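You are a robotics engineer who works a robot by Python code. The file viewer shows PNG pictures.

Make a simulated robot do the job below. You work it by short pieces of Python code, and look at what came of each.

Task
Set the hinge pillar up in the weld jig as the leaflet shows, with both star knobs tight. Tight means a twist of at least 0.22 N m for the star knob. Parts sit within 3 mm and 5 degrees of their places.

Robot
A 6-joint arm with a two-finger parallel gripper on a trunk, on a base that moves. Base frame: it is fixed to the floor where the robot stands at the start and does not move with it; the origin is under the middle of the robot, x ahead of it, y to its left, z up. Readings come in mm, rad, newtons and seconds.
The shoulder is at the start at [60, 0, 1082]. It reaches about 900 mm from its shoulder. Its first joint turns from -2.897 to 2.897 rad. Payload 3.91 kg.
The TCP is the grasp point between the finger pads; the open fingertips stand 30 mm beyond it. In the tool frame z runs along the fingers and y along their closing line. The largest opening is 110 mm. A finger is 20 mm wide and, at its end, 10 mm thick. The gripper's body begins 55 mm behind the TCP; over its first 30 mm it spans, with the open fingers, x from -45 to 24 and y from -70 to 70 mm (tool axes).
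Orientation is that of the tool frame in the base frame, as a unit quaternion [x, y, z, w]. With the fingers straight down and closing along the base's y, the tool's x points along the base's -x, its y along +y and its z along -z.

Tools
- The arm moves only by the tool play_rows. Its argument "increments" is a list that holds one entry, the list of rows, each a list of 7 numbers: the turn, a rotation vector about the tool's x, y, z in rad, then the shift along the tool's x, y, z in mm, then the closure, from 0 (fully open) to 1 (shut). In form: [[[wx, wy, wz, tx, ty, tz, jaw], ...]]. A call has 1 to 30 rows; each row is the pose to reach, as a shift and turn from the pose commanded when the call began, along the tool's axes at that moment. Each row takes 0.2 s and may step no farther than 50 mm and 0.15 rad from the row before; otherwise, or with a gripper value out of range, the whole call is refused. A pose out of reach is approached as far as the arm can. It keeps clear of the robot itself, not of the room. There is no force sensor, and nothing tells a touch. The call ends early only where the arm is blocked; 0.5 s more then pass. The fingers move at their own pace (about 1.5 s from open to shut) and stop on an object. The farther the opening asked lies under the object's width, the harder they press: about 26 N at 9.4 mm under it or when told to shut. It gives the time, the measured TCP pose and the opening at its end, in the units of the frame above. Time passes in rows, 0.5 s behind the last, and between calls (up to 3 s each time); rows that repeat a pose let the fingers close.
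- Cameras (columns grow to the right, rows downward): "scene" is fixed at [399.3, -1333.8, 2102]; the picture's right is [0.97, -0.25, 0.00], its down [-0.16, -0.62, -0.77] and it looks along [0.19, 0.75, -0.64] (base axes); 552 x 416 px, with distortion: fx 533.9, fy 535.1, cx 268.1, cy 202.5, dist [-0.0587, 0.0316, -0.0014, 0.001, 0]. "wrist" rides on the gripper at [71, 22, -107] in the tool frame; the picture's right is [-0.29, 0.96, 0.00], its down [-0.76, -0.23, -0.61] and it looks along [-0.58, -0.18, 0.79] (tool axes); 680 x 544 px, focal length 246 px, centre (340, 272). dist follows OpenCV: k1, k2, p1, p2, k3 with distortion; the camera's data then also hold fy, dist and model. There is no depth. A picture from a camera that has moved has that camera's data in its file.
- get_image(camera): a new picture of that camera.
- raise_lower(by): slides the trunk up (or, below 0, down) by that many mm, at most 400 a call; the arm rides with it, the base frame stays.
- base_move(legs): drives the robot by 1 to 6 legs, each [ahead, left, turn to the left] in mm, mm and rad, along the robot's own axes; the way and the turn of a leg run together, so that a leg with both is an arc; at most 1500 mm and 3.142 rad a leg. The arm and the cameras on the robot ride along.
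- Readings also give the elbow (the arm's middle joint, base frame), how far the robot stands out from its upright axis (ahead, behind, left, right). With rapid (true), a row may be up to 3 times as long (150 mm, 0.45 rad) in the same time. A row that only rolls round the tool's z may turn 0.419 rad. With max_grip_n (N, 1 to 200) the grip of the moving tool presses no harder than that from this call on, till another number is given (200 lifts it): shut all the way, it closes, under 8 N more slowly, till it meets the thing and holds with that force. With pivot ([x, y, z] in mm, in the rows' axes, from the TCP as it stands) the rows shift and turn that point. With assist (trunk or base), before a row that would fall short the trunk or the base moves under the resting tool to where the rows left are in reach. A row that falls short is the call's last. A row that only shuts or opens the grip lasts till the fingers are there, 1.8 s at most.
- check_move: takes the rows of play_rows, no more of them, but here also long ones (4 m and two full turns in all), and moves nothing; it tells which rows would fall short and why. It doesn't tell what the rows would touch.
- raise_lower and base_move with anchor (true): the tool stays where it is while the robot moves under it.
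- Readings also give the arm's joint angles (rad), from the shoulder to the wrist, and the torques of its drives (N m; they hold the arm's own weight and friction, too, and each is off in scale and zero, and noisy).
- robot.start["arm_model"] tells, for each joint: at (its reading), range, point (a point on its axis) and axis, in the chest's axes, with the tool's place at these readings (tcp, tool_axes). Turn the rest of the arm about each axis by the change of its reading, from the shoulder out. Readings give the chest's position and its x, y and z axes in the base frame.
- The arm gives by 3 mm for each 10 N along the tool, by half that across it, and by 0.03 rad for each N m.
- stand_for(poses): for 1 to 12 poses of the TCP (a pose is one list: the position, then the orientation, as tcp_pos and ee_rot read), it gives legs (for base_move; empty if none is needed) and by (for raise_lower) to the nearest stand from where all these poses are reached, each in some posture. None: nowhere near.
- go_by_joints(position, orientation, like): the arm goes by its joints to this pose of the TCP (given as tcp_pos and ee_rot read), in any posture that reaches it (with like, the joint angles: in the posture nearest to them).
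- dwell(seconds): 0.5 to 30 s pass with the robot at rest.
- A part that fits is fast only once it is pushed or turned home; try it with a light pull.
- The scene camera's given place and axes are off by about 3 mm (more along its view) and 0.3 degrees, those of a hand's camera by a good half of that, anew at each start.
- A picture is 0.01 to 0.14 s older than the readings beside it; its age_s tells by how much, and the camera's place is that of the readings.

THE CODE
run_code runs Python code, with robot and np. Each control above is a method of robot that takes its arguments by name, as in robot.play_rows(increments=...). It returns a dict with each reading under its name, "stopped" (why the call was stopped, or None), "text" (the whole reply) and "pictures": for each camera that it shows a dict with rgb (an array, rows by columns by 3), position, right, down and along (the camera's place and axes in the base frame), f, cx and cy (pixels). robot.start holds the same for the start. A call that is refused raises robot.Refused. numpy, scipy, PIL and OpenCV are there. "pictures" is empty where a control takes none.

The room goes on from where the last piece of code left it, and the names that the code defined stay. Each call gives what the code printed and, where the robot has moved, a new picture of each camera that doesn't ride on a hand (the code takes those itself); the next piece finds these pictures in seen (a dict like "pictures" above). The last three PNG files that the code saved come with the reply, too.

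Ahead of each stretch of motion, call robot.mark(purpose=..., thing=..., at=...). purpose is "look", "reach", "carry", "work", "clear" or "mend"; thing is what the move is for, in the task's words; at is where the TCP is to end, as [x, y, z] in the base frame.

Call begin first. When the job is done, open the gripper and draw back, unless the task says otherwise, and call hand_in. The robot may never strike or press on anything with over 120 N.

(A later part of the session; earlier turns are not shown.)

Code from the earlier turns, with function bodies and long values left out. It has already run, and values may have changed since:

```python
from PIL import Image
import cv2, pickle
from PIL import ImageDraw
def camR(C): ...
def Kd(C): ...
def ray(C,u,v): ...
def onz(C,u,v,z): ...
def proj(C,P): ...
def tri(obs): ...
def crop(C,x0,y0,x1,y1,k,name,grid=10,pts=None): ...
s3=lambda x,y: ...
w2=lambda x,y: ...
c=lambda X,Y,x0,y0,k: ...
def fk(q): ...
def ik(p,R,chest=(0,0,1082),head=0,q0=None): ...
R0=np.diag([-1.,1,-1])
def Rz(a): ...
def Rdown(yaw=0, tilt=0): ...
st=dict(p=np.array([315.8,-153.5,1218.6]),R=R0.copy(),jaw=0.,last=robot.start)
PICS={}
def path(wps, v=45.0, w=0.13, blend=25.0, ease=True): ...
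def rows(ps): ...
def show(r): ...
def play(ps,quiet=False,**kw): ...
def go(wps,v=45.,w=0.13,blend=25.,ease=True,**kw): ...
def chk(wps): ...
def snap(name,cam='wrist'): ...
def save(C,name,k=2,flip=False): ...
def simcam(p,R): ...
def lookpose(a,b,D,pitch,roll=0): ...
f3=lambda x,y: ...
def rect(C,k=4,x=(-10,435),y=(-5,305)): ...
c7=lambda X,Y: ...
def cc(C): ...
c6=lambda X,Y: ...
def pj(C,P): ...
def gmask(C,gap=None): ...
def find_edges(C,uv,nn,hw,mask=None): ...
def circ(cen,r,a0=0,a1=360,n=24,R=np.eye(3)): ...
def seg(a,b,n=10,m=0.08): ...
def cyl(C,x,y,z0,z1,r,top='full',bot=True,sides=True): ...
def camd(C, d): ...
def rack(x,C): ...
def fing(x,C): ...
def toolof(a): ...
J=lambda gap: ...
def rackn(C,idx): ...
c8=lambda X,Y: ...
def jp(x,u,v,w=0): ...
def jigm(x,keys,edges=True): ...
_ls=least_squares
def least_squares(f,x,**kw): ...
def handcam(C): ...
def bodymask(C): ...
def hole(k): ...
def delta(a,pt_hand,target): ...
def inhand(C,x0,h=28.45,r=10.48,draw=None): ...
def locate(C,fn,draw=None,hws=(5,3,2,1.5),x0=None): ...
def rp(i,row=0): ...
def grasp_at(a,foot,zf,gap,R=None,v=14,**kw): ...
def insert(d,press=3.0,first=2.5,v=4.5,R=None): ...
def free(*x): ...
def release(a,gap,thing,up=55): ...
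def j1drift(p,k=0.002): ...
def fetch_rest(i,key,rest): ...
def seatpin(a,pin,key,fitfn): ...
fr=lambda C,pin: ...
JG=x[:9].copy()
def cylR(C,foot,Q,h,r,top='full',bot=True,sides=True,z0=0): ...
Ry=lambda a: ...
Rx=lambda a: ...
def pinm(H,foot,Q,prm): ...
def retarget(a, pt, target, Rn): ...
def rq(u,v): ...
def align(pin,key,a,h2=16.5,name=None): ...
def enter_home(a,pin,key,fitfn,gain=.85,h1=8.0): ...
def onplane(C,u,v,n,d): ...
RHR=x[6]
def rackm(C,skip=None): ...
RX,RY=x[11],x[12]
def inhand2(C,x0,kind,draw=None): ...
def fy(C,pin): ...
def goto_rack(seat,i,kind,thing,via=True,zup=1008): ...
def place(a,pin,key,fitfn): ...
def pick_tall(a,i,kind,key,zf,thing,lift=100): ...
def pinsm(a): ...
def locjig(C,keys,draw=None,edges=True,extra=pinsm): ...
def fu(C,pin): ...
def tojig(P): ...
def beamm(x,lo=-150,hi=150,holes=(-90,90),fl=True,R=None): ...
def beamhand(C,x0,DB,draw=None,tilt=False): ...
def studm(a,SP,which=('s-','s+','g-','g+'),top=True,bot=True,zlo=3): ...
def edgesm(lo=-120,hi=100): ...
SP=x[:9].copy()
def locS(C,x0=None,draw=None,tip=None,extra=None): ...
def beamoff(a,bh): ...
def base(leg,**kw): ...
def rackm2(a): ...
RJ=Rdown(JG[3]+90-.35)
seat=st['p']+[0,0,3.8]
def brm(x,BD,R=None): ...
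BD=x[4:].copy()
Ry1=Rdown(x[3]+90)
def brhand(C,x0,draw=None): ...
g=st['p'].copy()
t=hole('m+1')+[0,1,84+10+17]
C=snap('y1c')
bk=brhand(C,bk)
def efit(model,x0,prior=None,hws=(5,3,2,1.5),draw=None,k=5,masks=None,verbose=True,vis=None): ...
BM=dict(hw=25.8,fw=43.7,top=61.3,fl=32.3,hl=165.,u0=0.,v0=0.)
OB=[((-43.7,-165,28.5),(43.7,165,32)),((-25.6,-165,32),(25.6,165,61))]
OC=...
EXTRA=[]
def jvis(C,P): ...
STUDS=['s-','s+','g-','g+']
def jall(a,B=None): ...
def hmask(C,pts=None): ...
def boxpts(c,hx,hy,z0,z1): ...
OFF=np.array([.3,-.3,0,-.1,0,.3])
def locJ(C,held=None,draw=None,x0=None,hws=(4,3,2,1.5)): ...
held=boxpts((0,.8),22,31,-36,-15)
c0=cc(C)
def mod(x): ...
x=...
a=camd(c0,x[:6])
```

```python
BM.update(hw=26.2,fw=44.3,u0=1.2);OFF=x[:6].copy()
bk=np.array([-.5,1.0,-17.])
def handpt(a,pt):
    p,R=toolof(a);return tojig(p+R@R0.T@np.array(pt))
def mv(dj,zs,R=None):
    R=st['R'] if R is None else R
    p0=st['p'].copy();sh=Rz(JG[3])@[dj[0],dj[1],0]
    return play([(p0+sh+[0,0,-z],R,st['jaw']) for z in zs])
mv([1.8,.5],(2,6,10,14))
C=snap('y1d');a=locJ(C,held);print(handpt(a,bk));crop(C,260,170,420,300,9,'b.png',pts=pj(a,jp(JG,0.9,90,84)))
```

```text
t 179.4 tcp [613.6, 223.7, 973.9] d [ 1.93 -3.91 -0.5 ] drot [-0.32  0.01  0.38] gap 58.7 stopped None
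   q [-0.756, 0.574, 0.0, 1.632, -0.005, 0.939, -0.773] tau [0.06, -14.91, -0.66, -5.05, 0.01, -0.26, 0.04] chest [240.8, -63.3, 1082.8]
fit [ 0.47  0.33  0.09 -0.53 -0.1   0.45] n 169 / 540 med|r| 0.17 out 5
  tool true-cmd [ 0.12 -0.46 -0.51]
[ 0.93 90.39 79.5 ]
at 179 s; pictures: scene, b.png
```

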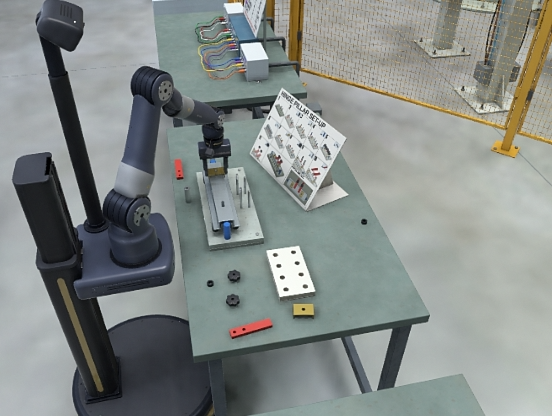

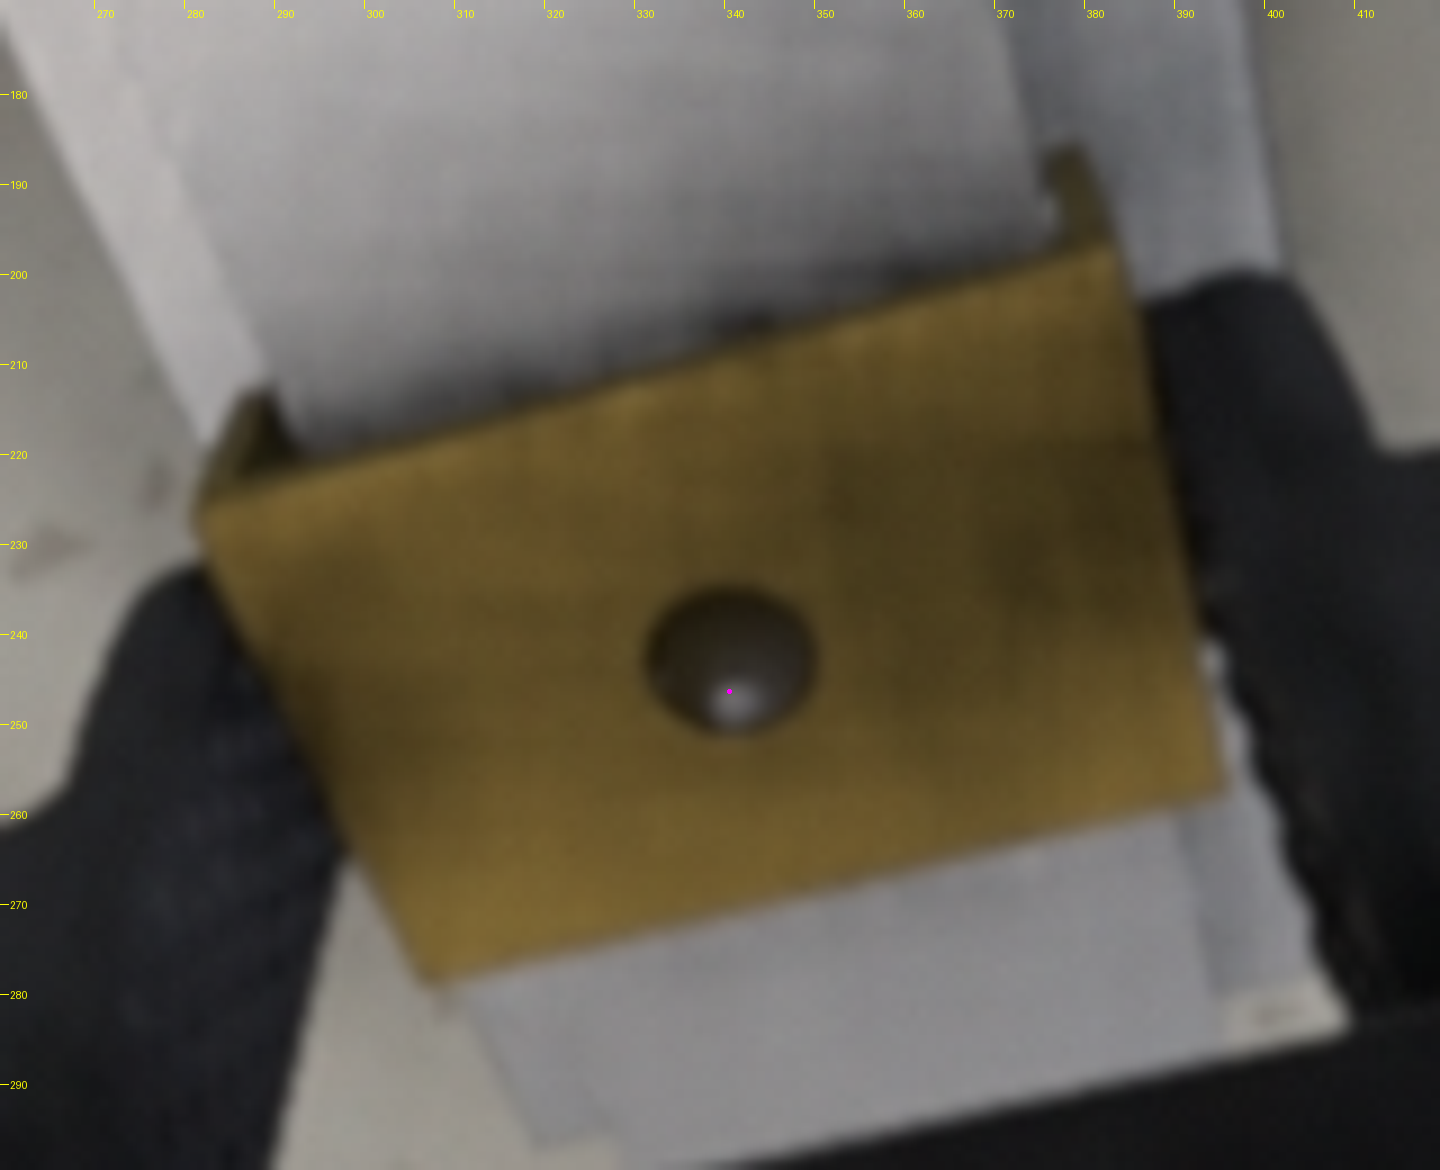

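```python
mv([0,.2],(3,7,11,15,17.5))
C=snap('y1e');a=locJ(C,held);print(handpt(a,bk));crop(C,260,170,420,300,9,'b.png',pts=pj(a,jp(JG,0.9,90,84)))
```

```text
t 180.7 tcp [613.1, 224.3, 961.1] d [ 1.42 -3.51  4.2 ] drot [-0.41 -0.07  0.38] gap 58.7 stopped None
   q [-0.757, 0.6, 0.0, 1.642, -0.007, 0.902, -0.77] tau [-0.79, -8.46, -0.63, -1.95, 0.41, -0.34, -0.03] chest [240.5, -63.6, 1081.8]
fit [-0.08 -0.17  4.88 -0.48 -0.27  0.46] n 156 / 540 med|r| 0.17 out 4
  tool true-cmd [-0.13 -0.85  4.43]
[ 0.75 90.2  66.93]
at 181 s; pictures: scene, b.png
```

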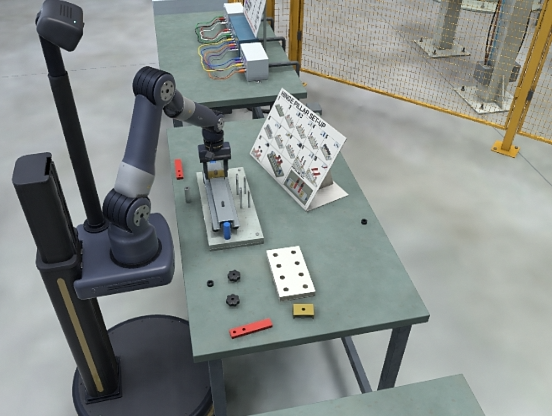

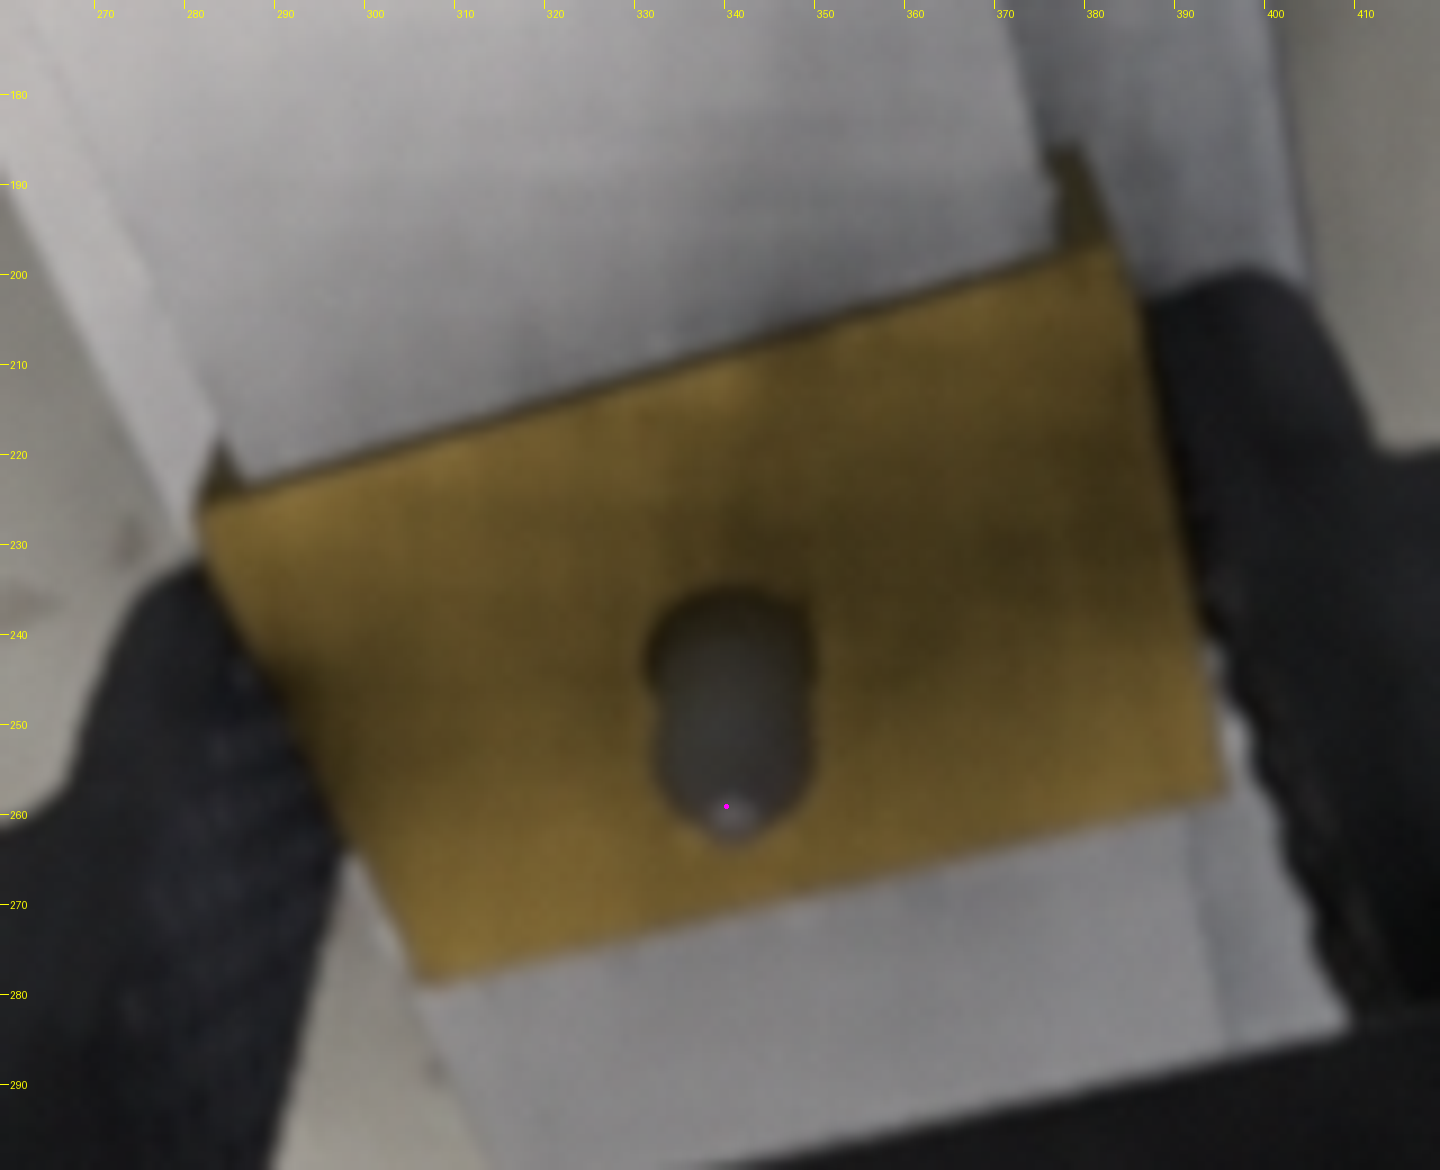

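```python
seat=st['p']+[0,0,4.4]
robot.mark(purpose='clear',thing='hinge bracket',at=(seat+[0,0,55]).tolist())
play([(seat,RJ,1.),(seat,RJ,J(72))],quiet=True)
robot.mark(purpose='reach',thing='hinge bracket',at=[755,-385,886])
Ry2=Rdown(74-.3)
go([(seat+[0,0,60],RJ,J(72),25),((615,10,1022),RJ),((750,-375,985),Ry2,J(74)),((754,-385,925),Ry2,J(74),20)],blend=22)
C=snap('y2a');c0=camd(cc(C),np.zeros(6))
x=efit(lambda x:[(c0,brm(x,BD))],[755,-385.4,869.5,-16],draw='a.png',k=7,hws=(6,4,2,1.5));save(C,'w.png')
```

```text
t 186.6 tcp [757.5, -388.4, 926.8] d [ 3.5 -3.4  1.8] drot [-0.09 -0.07  0.04] gap 74.0 stopped None
   q [0.609, 0.944, 0.0, 1.126, 0.0, 1.068, -1.904] tau [-0.04, -21.86, -0.68, -5.26, -0.05, -0.1, 0.05] chest [240.6, -64.9, 1082.3]
fit [ 751.99 -385.89  867.11  -14.87] n 64 / 64 med|r| 0.08 out 0
at 187 s; pictures: scene, a.png, w.png
```

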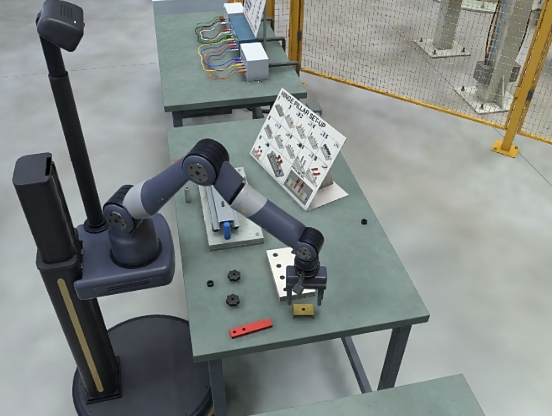

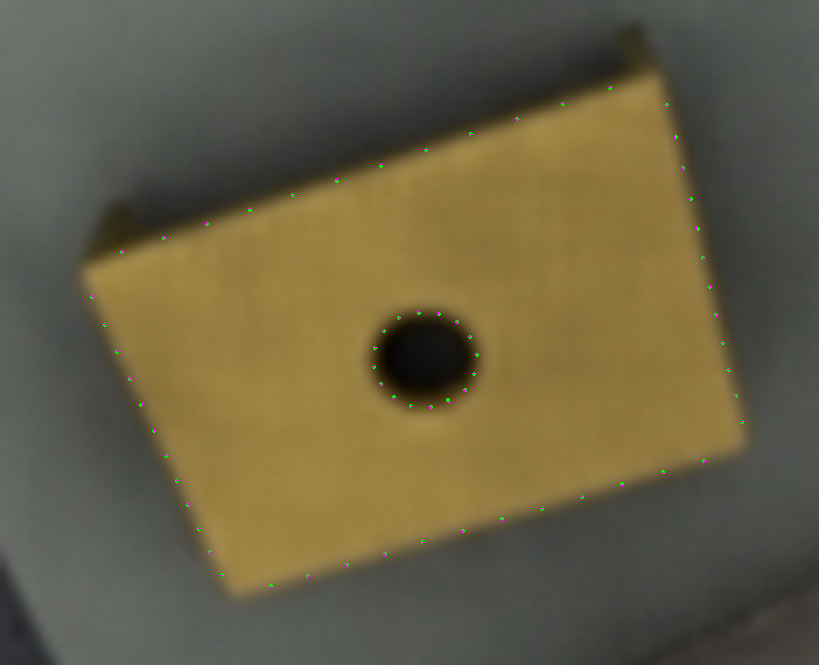

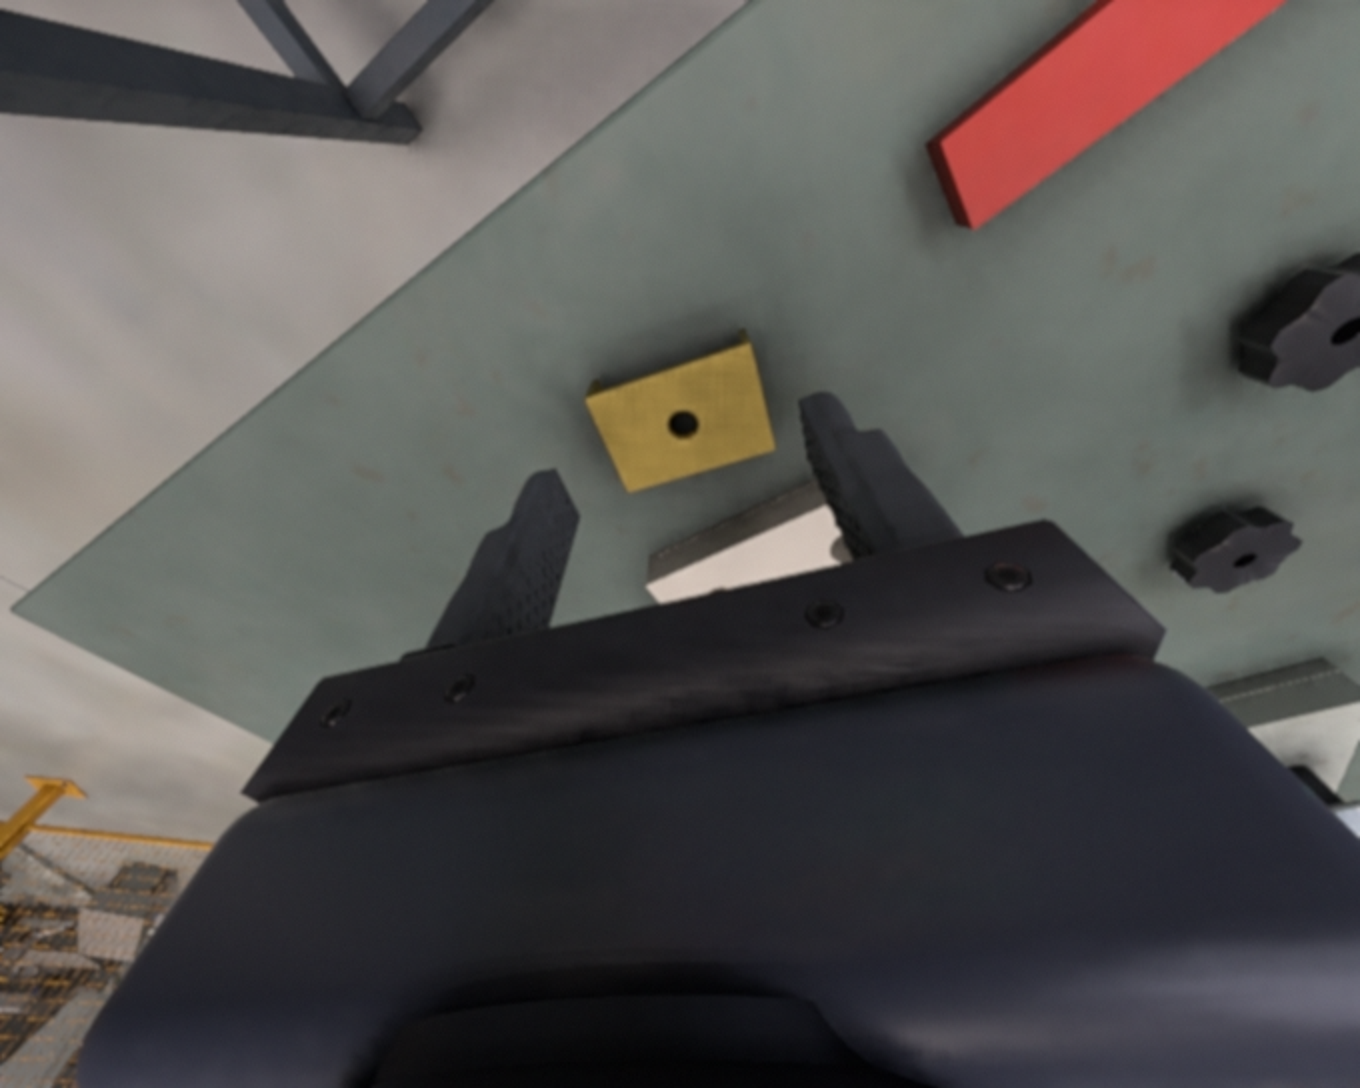

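```python
Ry2=Rdown(x[3]+90)
grasp_at(c0,x[:3],17,72,R=Ry2)
def brhand(C,x0,draw=None):
    H=handcam(C)
    def m(x):
        L=brm(x,BD);return [(H,[L[0],L[1],L[3]])]
    return efit(m,x0,lambda x:(x[2]-x0[2])*.3,masks=[bodymask(H)],draw=draw,k=6,hws=(4,2,1.5))
C=snap('y2b');bk2=brhand(C,np.array([-.3,.8,-17,-90]),draw='b.png');brhand(PICS['y1b'],np.array([-.3,.8,-17,-90]))
assert 55<st['last']['finger_gap']<61
g=st['p'].copy();t=hole('m-1')+[1.2,1,84+10+17]
robot.mark(purpose='carry',thing='hinge bracket',at=(hole('m-1')+[0,0,83]).tolist())
go([(g+[0,0,30],Ry2,1,20),(g+[-15,25,110],Ry2,1,35),(t+[3,-15,30],RJ,1),(t,RJ,1,14)],blend=25)
C=snap('y2c');a=locJ(C,held,draw='a.png');print(handpt(a,bk2[:3]));save(C,'w.png')
```

```text
t 188.8 tcp [756.4, -388.2, 885.0] d [ 3.5  -2.35  0.89] drot [-0.09 -0.07 -0.08] gap 58.8 stopped None
   q [0.613, 1.012, 0.0, 1.14, 0.002, 0.986, -1.93] tau [0.17, -22.14, -0.65, -5.45, -0.02, -0.06, 0.03] chest [240.6, -65.0, 1082.3]
fit [ -1.19   0.91 -16.55 -90.16] n 40 / 40 med|r| 0.10 out 3
fit [ -0.61   1.02 -16.88 -89.89] n 40 / 40 med|r| 0.12 out 0
t 193.2 tcp [604.2, 43.9, 988.5] d [ 1.65 -3.5   0.1 ] drot [-0.09 -0.24  0.14] gap 58.8 stopped None
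   q [-0.353, 0.325, 0.0, 1.962, -0.005, 0.853, -1.173] tau [0.63, -9.97, -0.7, -4.7, -0.05, -0.12, -0.03] chest [240.8, -64.6, 1081.8]
fit [ 0.57 -0.3  -0.48 -0.28 -0.17  0.32] n 110 / 540 med|r| 0.15 out 1
  tool true-cmd [ 0.5  -0.67 -0.74]
[  0.83 -90.86  93.71]
at 193 s; pictures: scene, b.png, a.png, w.png
```

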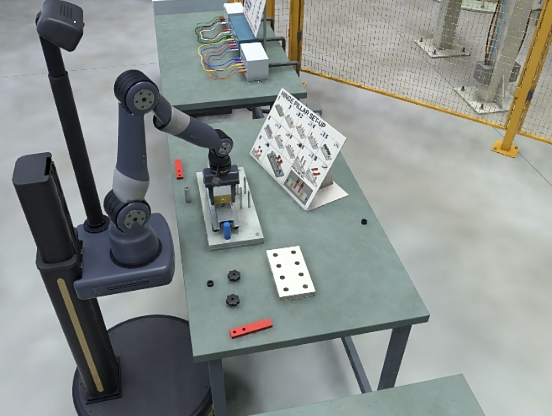

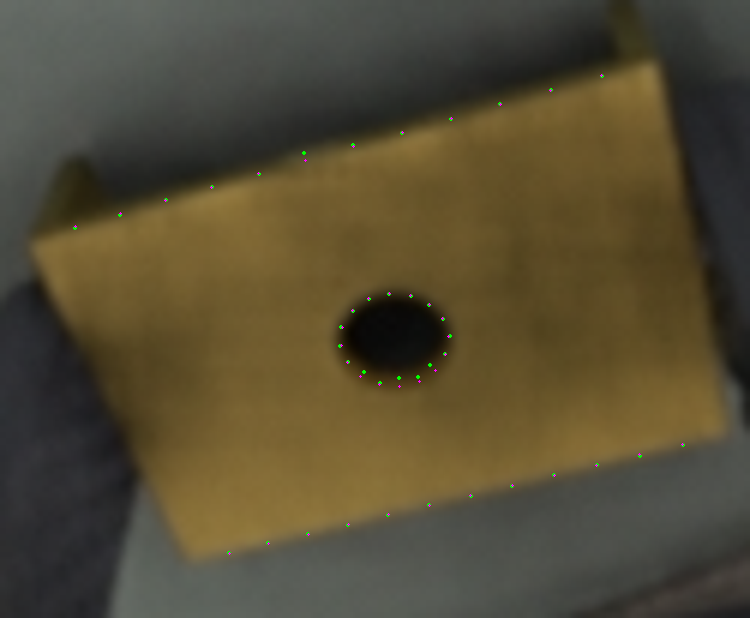

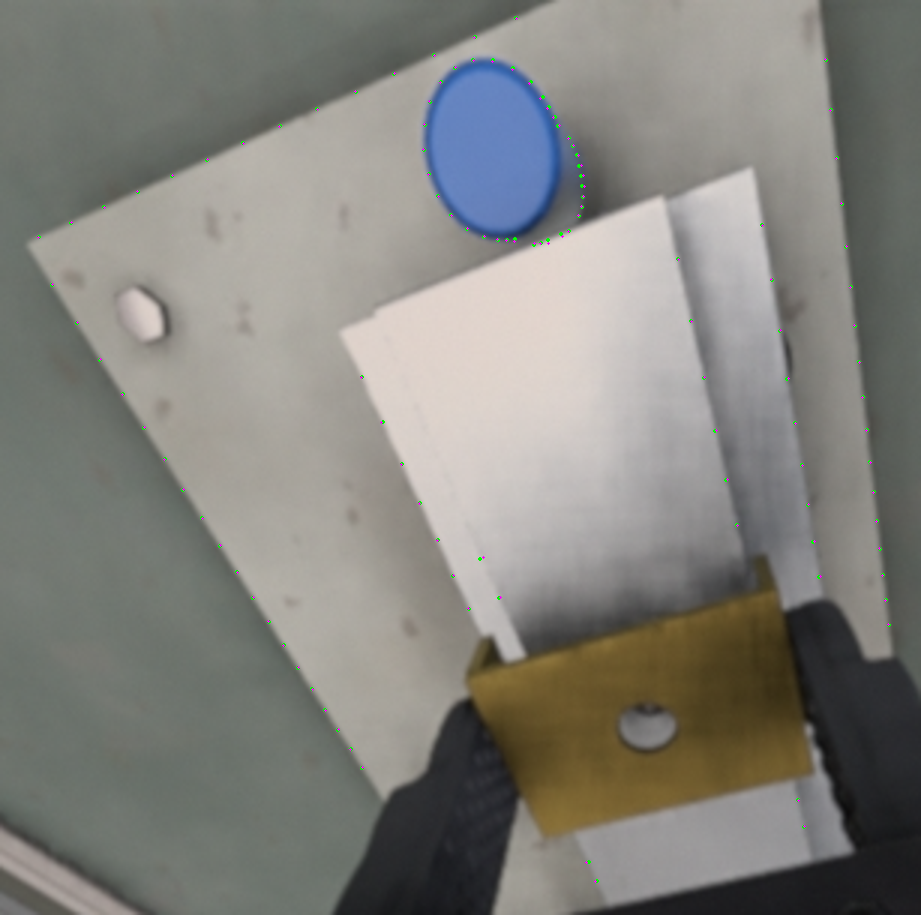

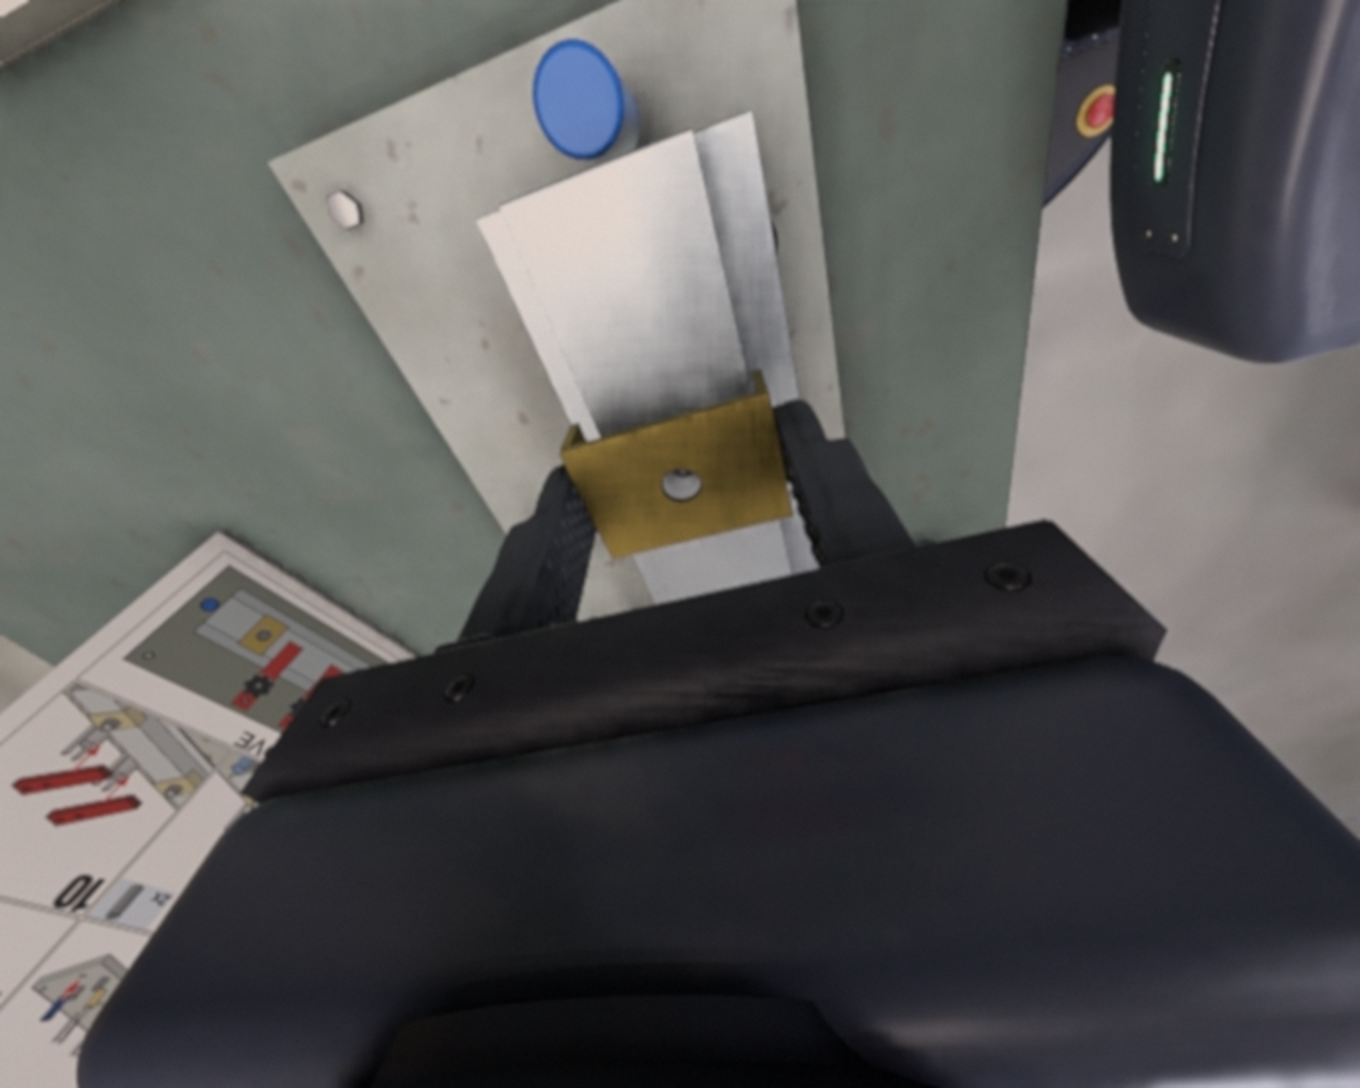

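```python
mv([0,.9],(2,6,10,14))
C=snap('y2d');a=locJ(C,held);hp=handpt(a,bk2[:3]);print(hp)
assert hp[2]<81.5 and abs(hp[0]-.9)<.9 and abs(hp[1]+90)<1.2
D=hp[2]-66.5+2.5
mv([(.9-hp[0])*.6,(-90-hp[1])*.6],(3,7,11,D))
C=snap('y2e');a=locJ(C,held);print(handpt(a,bk2[:3]));crop(C,260,170,420,300,9,'b.png',pts=pj(a,jp(JG,0.9,-90,84)))
```

```text
t 194.3 tcp [604.7, 45.8, 974.4] d [ 2.1 -2.5  0. ] drot [-0.17 -0.16  0.22] gap 58.8 stopped None
   q [-0.356, 0.36, 0.0, 1.974, -0.005, 0.808, -1.169] tau [0.62, -11.36, -0.63, -4.29, 0.04, -0.11, -0.02] chest [240.9, -64.6, 1081.8]
fit [ 0.97 -0.03  0.21 -0.29 -0.15  0.32] n 102 / 540 med|r| 0.12 out 4
  tool true-cmd [ 0.87 -0.44 -0.07]
[  1.18 -89.71  80.38]
t 195.4 tcp [603.9, 44.4, 961.9] d [ 1.48 -3.73  3.88] drot [-0.25 -0.4   0.14] gap 58.8 stopped None
   q [-0.356, 0.391, 0.0, 1.988, -0.005, 0.756, -1.169] tau [0.13, -7.65, -0.64, -2.45, 0.2, -0.03, -0.01] chest [240.6, -64.9, 1082.1]
fit [ 0.58 -0.8   2.56 -0.19 -0.35  0.28] n 95 / 540 med|r| 0.11 out 5
  tool true-cmd [ 0.89 -1.03  2.48]
[  1.11 -90.44  66.55]
at 195 s; pictures: scene, b.png
```

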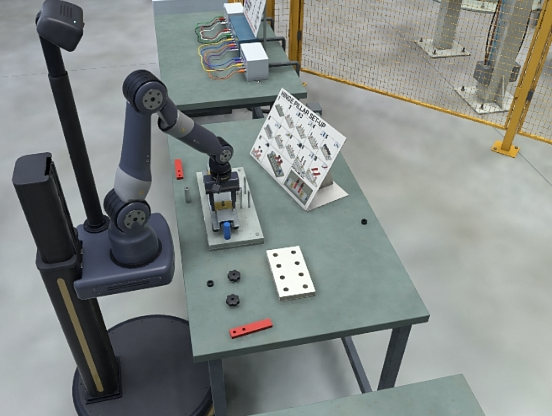

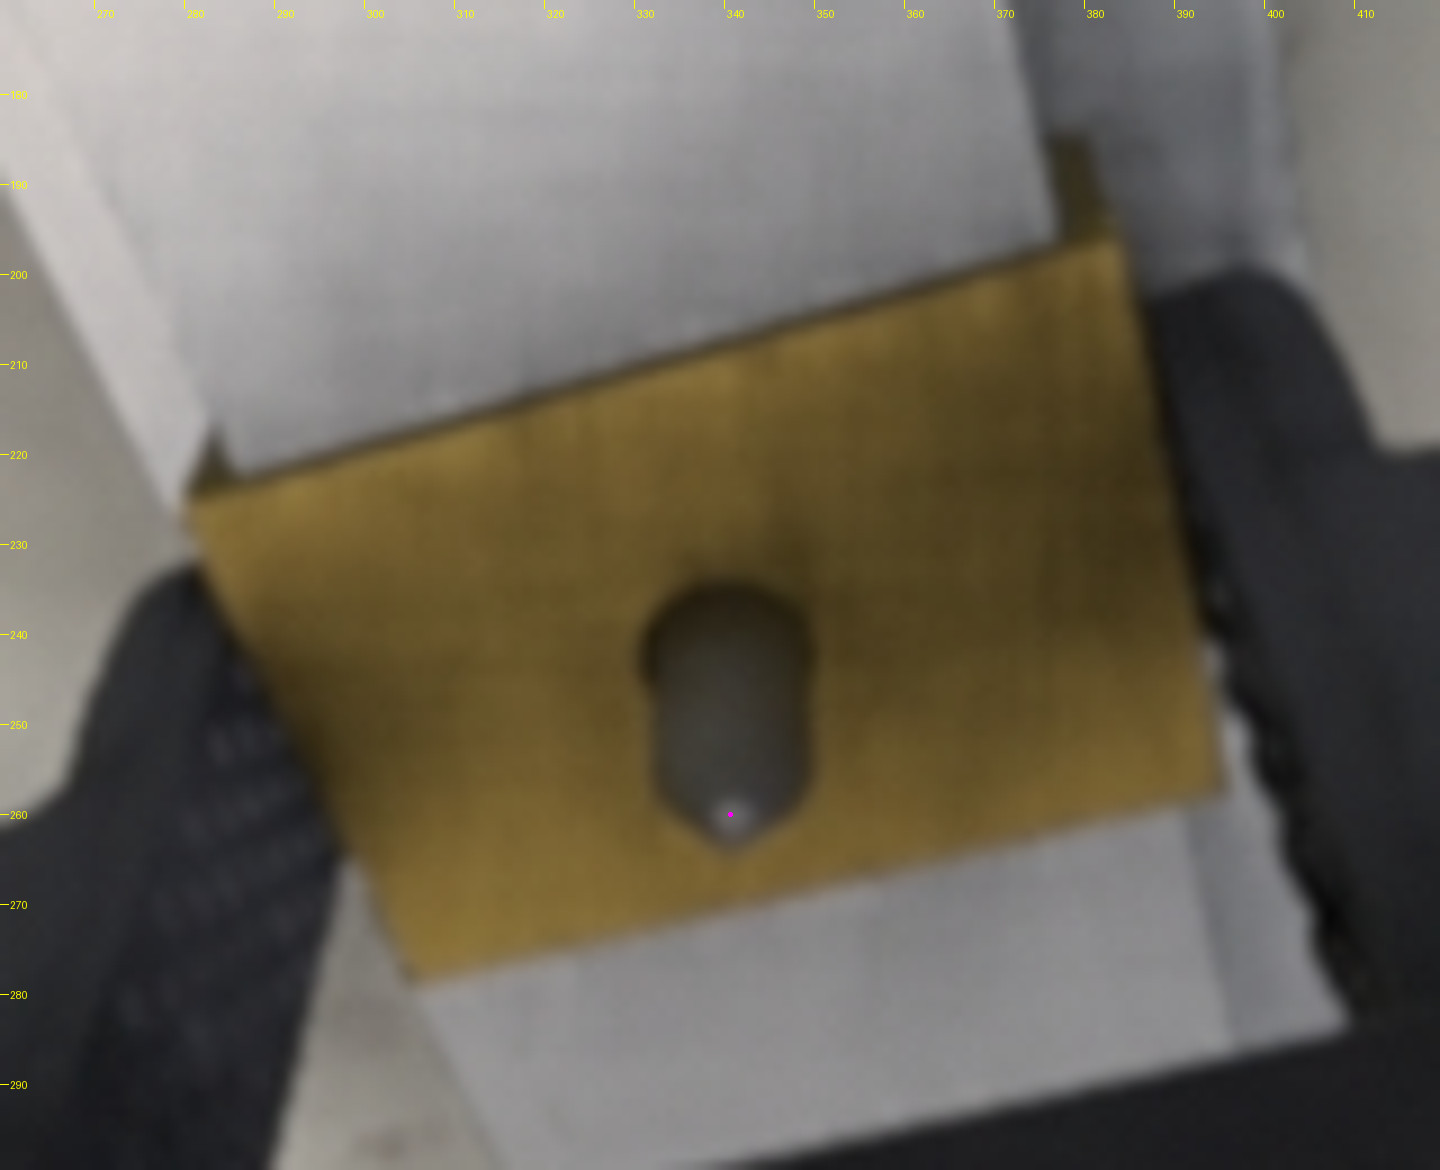

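```python
tm=PICS['j_m-2']['true'];TZ=851.3
n0=onz(tm,*w2(203,313),TZ+11);print(n0)
x=efit(lambda x:[(tm,cyl(tm,x[0],x[1],TZ,TZ+x[2],x[3],top='far'))],[n0[0],n0[1],11,10],draw='b.png',k=10,hws=(4,2,1.5))
n1=np.array([x[0],x[1],TZ]);NH,NR=x[2],x[3]
OB+=[((-29,s*90-20,48),(29,s*90+20,64.5)) for s in(-1,1)]
seat=st['p']+[0,0,2.4]
robot.mark(purpose='clear',thing='hinge bracket',at=(seat+[0,0,50]).tolist())
play([(seat,RJ,1.),(seat,RJ,J(72))],quiet=True)
robot.mark(purpose='reach',thing='weld nut',at=(n1+[0,0,34]).tolist())
go([(seat+[0,0,50],RJ,J(72),25),((560,-110,1005),RJ,J(45)),(n1+[0,0,115],RJ,J(38)),(n1+[-1,0,62],RJ,J(38),20)],blend=20)
C=snap('n1a');c0=camd(cc(C),np.zeros(6));save(C,'w.png');crop(C,290,170,390,270,10,'a.png')
```

```text
[ 509.65 -205.18  862.3 ]
fit [ 509.5  -208.45    9.22   10.09] n 40 / 40 med|r| 0.08 out 0
t 199.1 tcp [512.0, -213.5, 914.4] d [ 3.5  -5.05  1.1 ] drot [-0.57 -0.07 -0.02] gap 37.3 stopped None
   q [0.602, 0.414, 0.0, 2.22, -0.009, 0.499, -2.121] tau [-0.04, -10.02, -0.66, -2.29, -0.08, -0.02, 0.05] chest [241.1, -63.4, 1083.0]
at 199 s; pictures: scene, b.png, w.png, a.png
```

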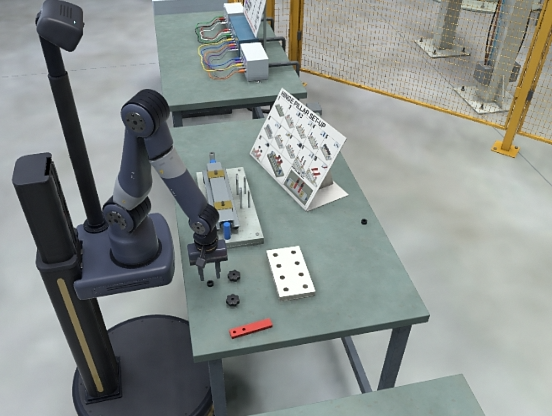

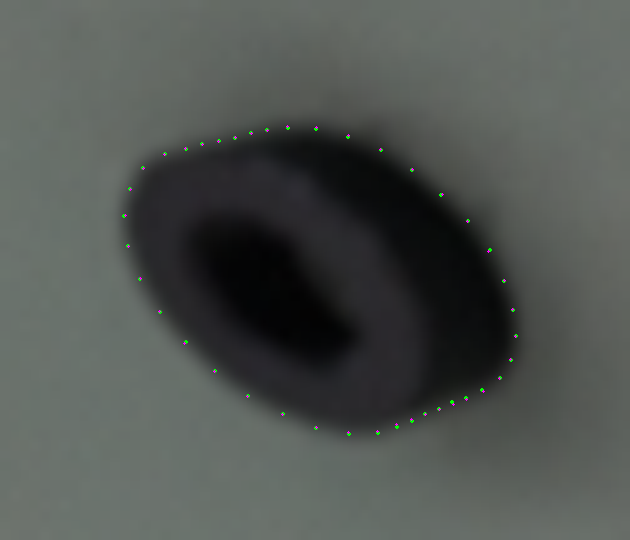

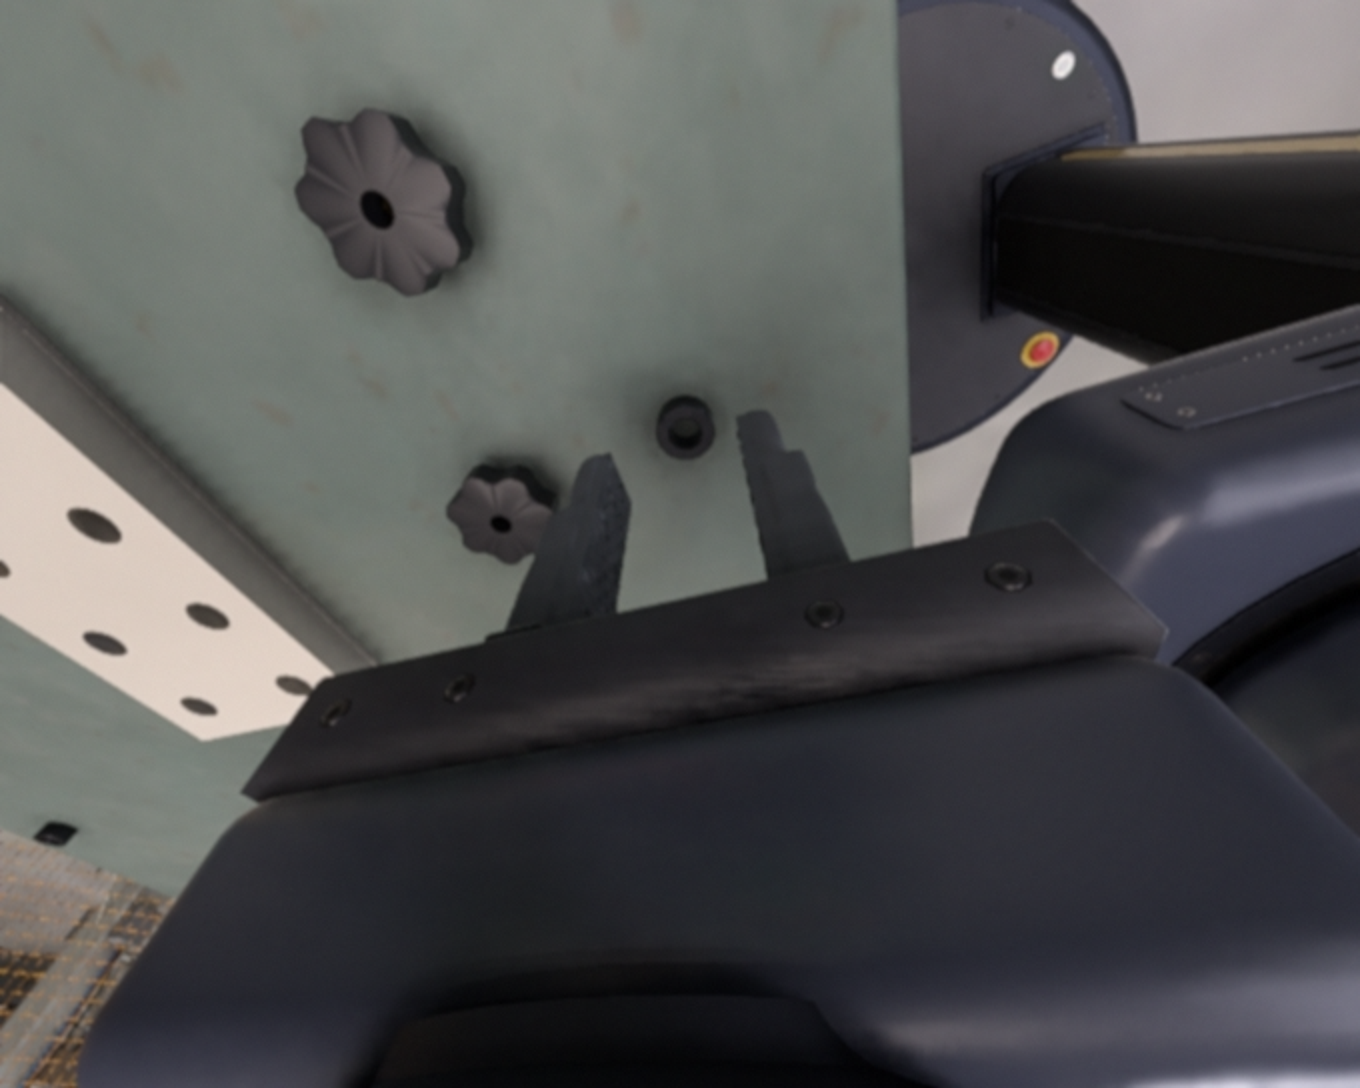

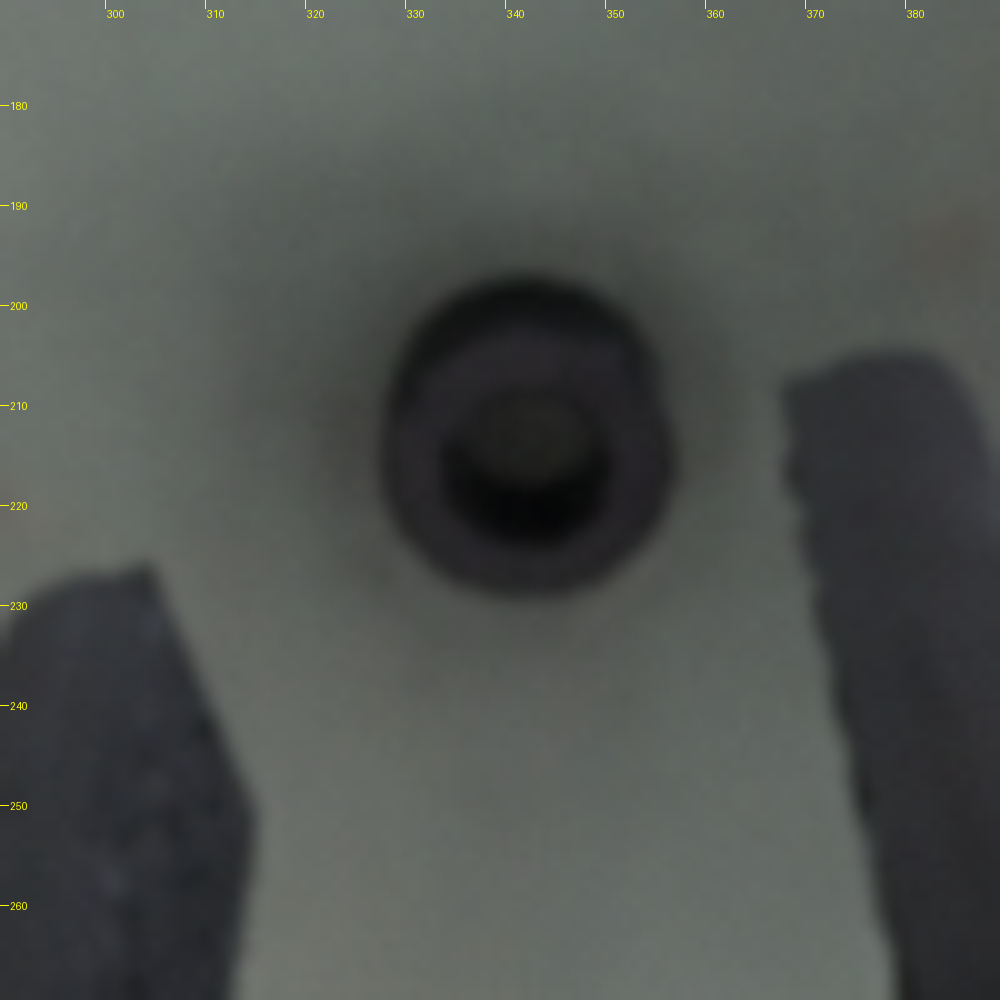

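```python
def rackm3(a):
    cs=[rq(u,v) for u,v in[(-RX,RY),(-RX,-150-RY),(60+RX,-150-RY),(60+RX,RY)]]
    return [circ(rp(i,r),RHR) for r,i in[(1,0),(1,1),(0,0),(0,1),(0,2)]]+[seg(cs[0],cs[1],30),seg(cs[3],cs[2],24)]
x0=np.array([1.2,-1.5,.8,-.5,-.1,0])
def mod(x):
    a=camd(c0,x[:6]);return [(a,rackm3(a)+cyl(a,x[6],x[7],x[8],x[8]+x[9],x[10],top='far')),(tm,cyl(tm,x[6],x[7],x[8],x[8]+x[9],x[10],top='far'))]
x=efit(mod,[*x0,*n1,NH,NR],lambda x:(x[:6]-x0)/np.array([2,2,1,.15,.15,.2])*.3,hws=(5,3,2,1.5),draw='a.png',k=4)
a=camd(c0,x[:6]);print(toolof(a)[0]-st['p'])
```

```text
fit [   2.6     1.56    1.25   -0.49   -0.14   -0.07  509.55 -208.29  851.64    8.97   10.22] n 228 / 254 med|r| 0.21 out 0
[2.95 0.62 0.73]
at 199 s; pictures: a.png
```

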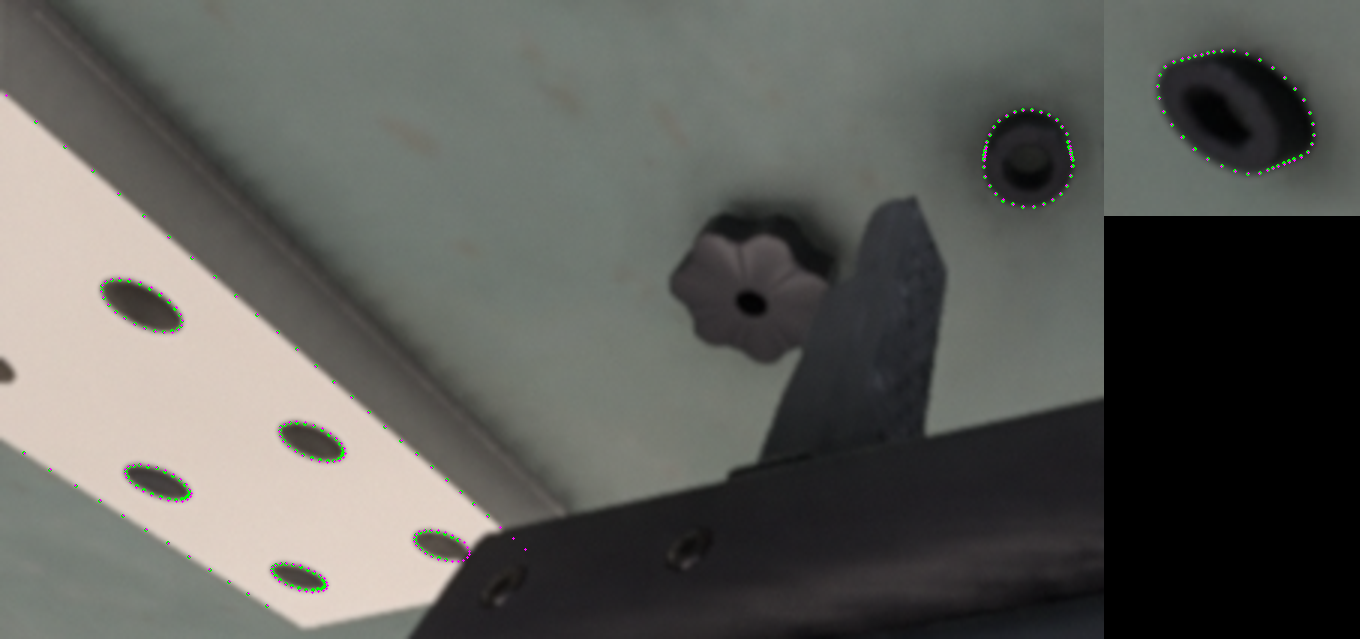

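```python
TZ=851.5;NH,NR=x[9],x[10];n1=x[6:9].copy()
grasp_at(a,n1,33,34)
def nuthand(C,x0,Q=np.eye(3),draw=None,w=2):
    H=handcam(C)
    return efit(lambda x:[(H,cylR(H,x[:3],Q,NH,NR,top='far')+[circ(x[:3]+Q@[0,0,NH],x[3],n=16,R=Q)])],[*x0[:3],5.7],lambda x:(x[2]-x0[2])*w,masks=[bodymask(H)],draw=draw,k=10,hws=(3,2,1.5))
C=snap('n1b');nh=nuthand(C,[-.3,.8,-33],draw='b.png')
assert 17<st['last']['finger_gap']<23
g=st['p'].copy();t=hole('m-1')+[1.2,.5,84+5+33]
robot.mark(purpose='carry',thing='weld nut',at=(hole('m-1')+[0,0,98]).tolist())
go([(g+[0,0,30],RJ,1,20),(g+[20,40,125],RJ,1,35),(t+[-3,-15,22],RJ,1),(t,RJ,1,12)],blend=22)
heldn=boxpts((0,.8),12,12,-35,-22)
C=snap('n1c');a=locJ(C,heldn,draw='a.png');nh=nuthand(C,nh);print(handpt(a,nh[:3]));crop(C,290,170,390,270,10,'w.png',pts=pj(a,jp(JG,0.9,-90,84)))
```

```text
t 201.0 tcp [510.0, -212.5, 884.0] d [ 2.6  -4.13  0.09] drot [-0.57 -0.07 -0.02] gap 18.7 stopped None
   q [0.606, 0.525, 0.0, 2.232, -0.012, 0.377, -2.121] tau [0.1, -10.79, -0.67, -1.41, -0.05, -0.04, 0.02] chest [241.1, -63.5, 1083.0]
fit [  0.1    0.89 -32.95   6.23] n 23 / 56 med|r| 0.20 out 1
t 204.0 tcp [603.8, 44.2, 999.3] d [ 1.25 -2.7  -0.1 ] drot [-0.33 -0.15  0.05] gap 18.6 stopped None
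   q [-0.354, 0.298, 0.0, 1.95, -0.007, 0.89, -1.169] tau [-0.14, -10.39, -0.63, -4.4, 0.05, 0.01, 0.05] chest [240.9, -63.1, 1081.0]
fit [ 0.03  0.25 -0.07 -0.38 -0.27  0.2 ] n 162 / 540 med|r| 0.14 out 3
  tool true-cmd [ 0.29 -0.38 -0.41]
fit [  0.19   1.06 -32.96   5.81] n 29 / 56 med|r| 0.25 out 0
[  0.6  -89.83  88.63]
at 204 s; pictures: scene, b.png, a.png, w.png
```

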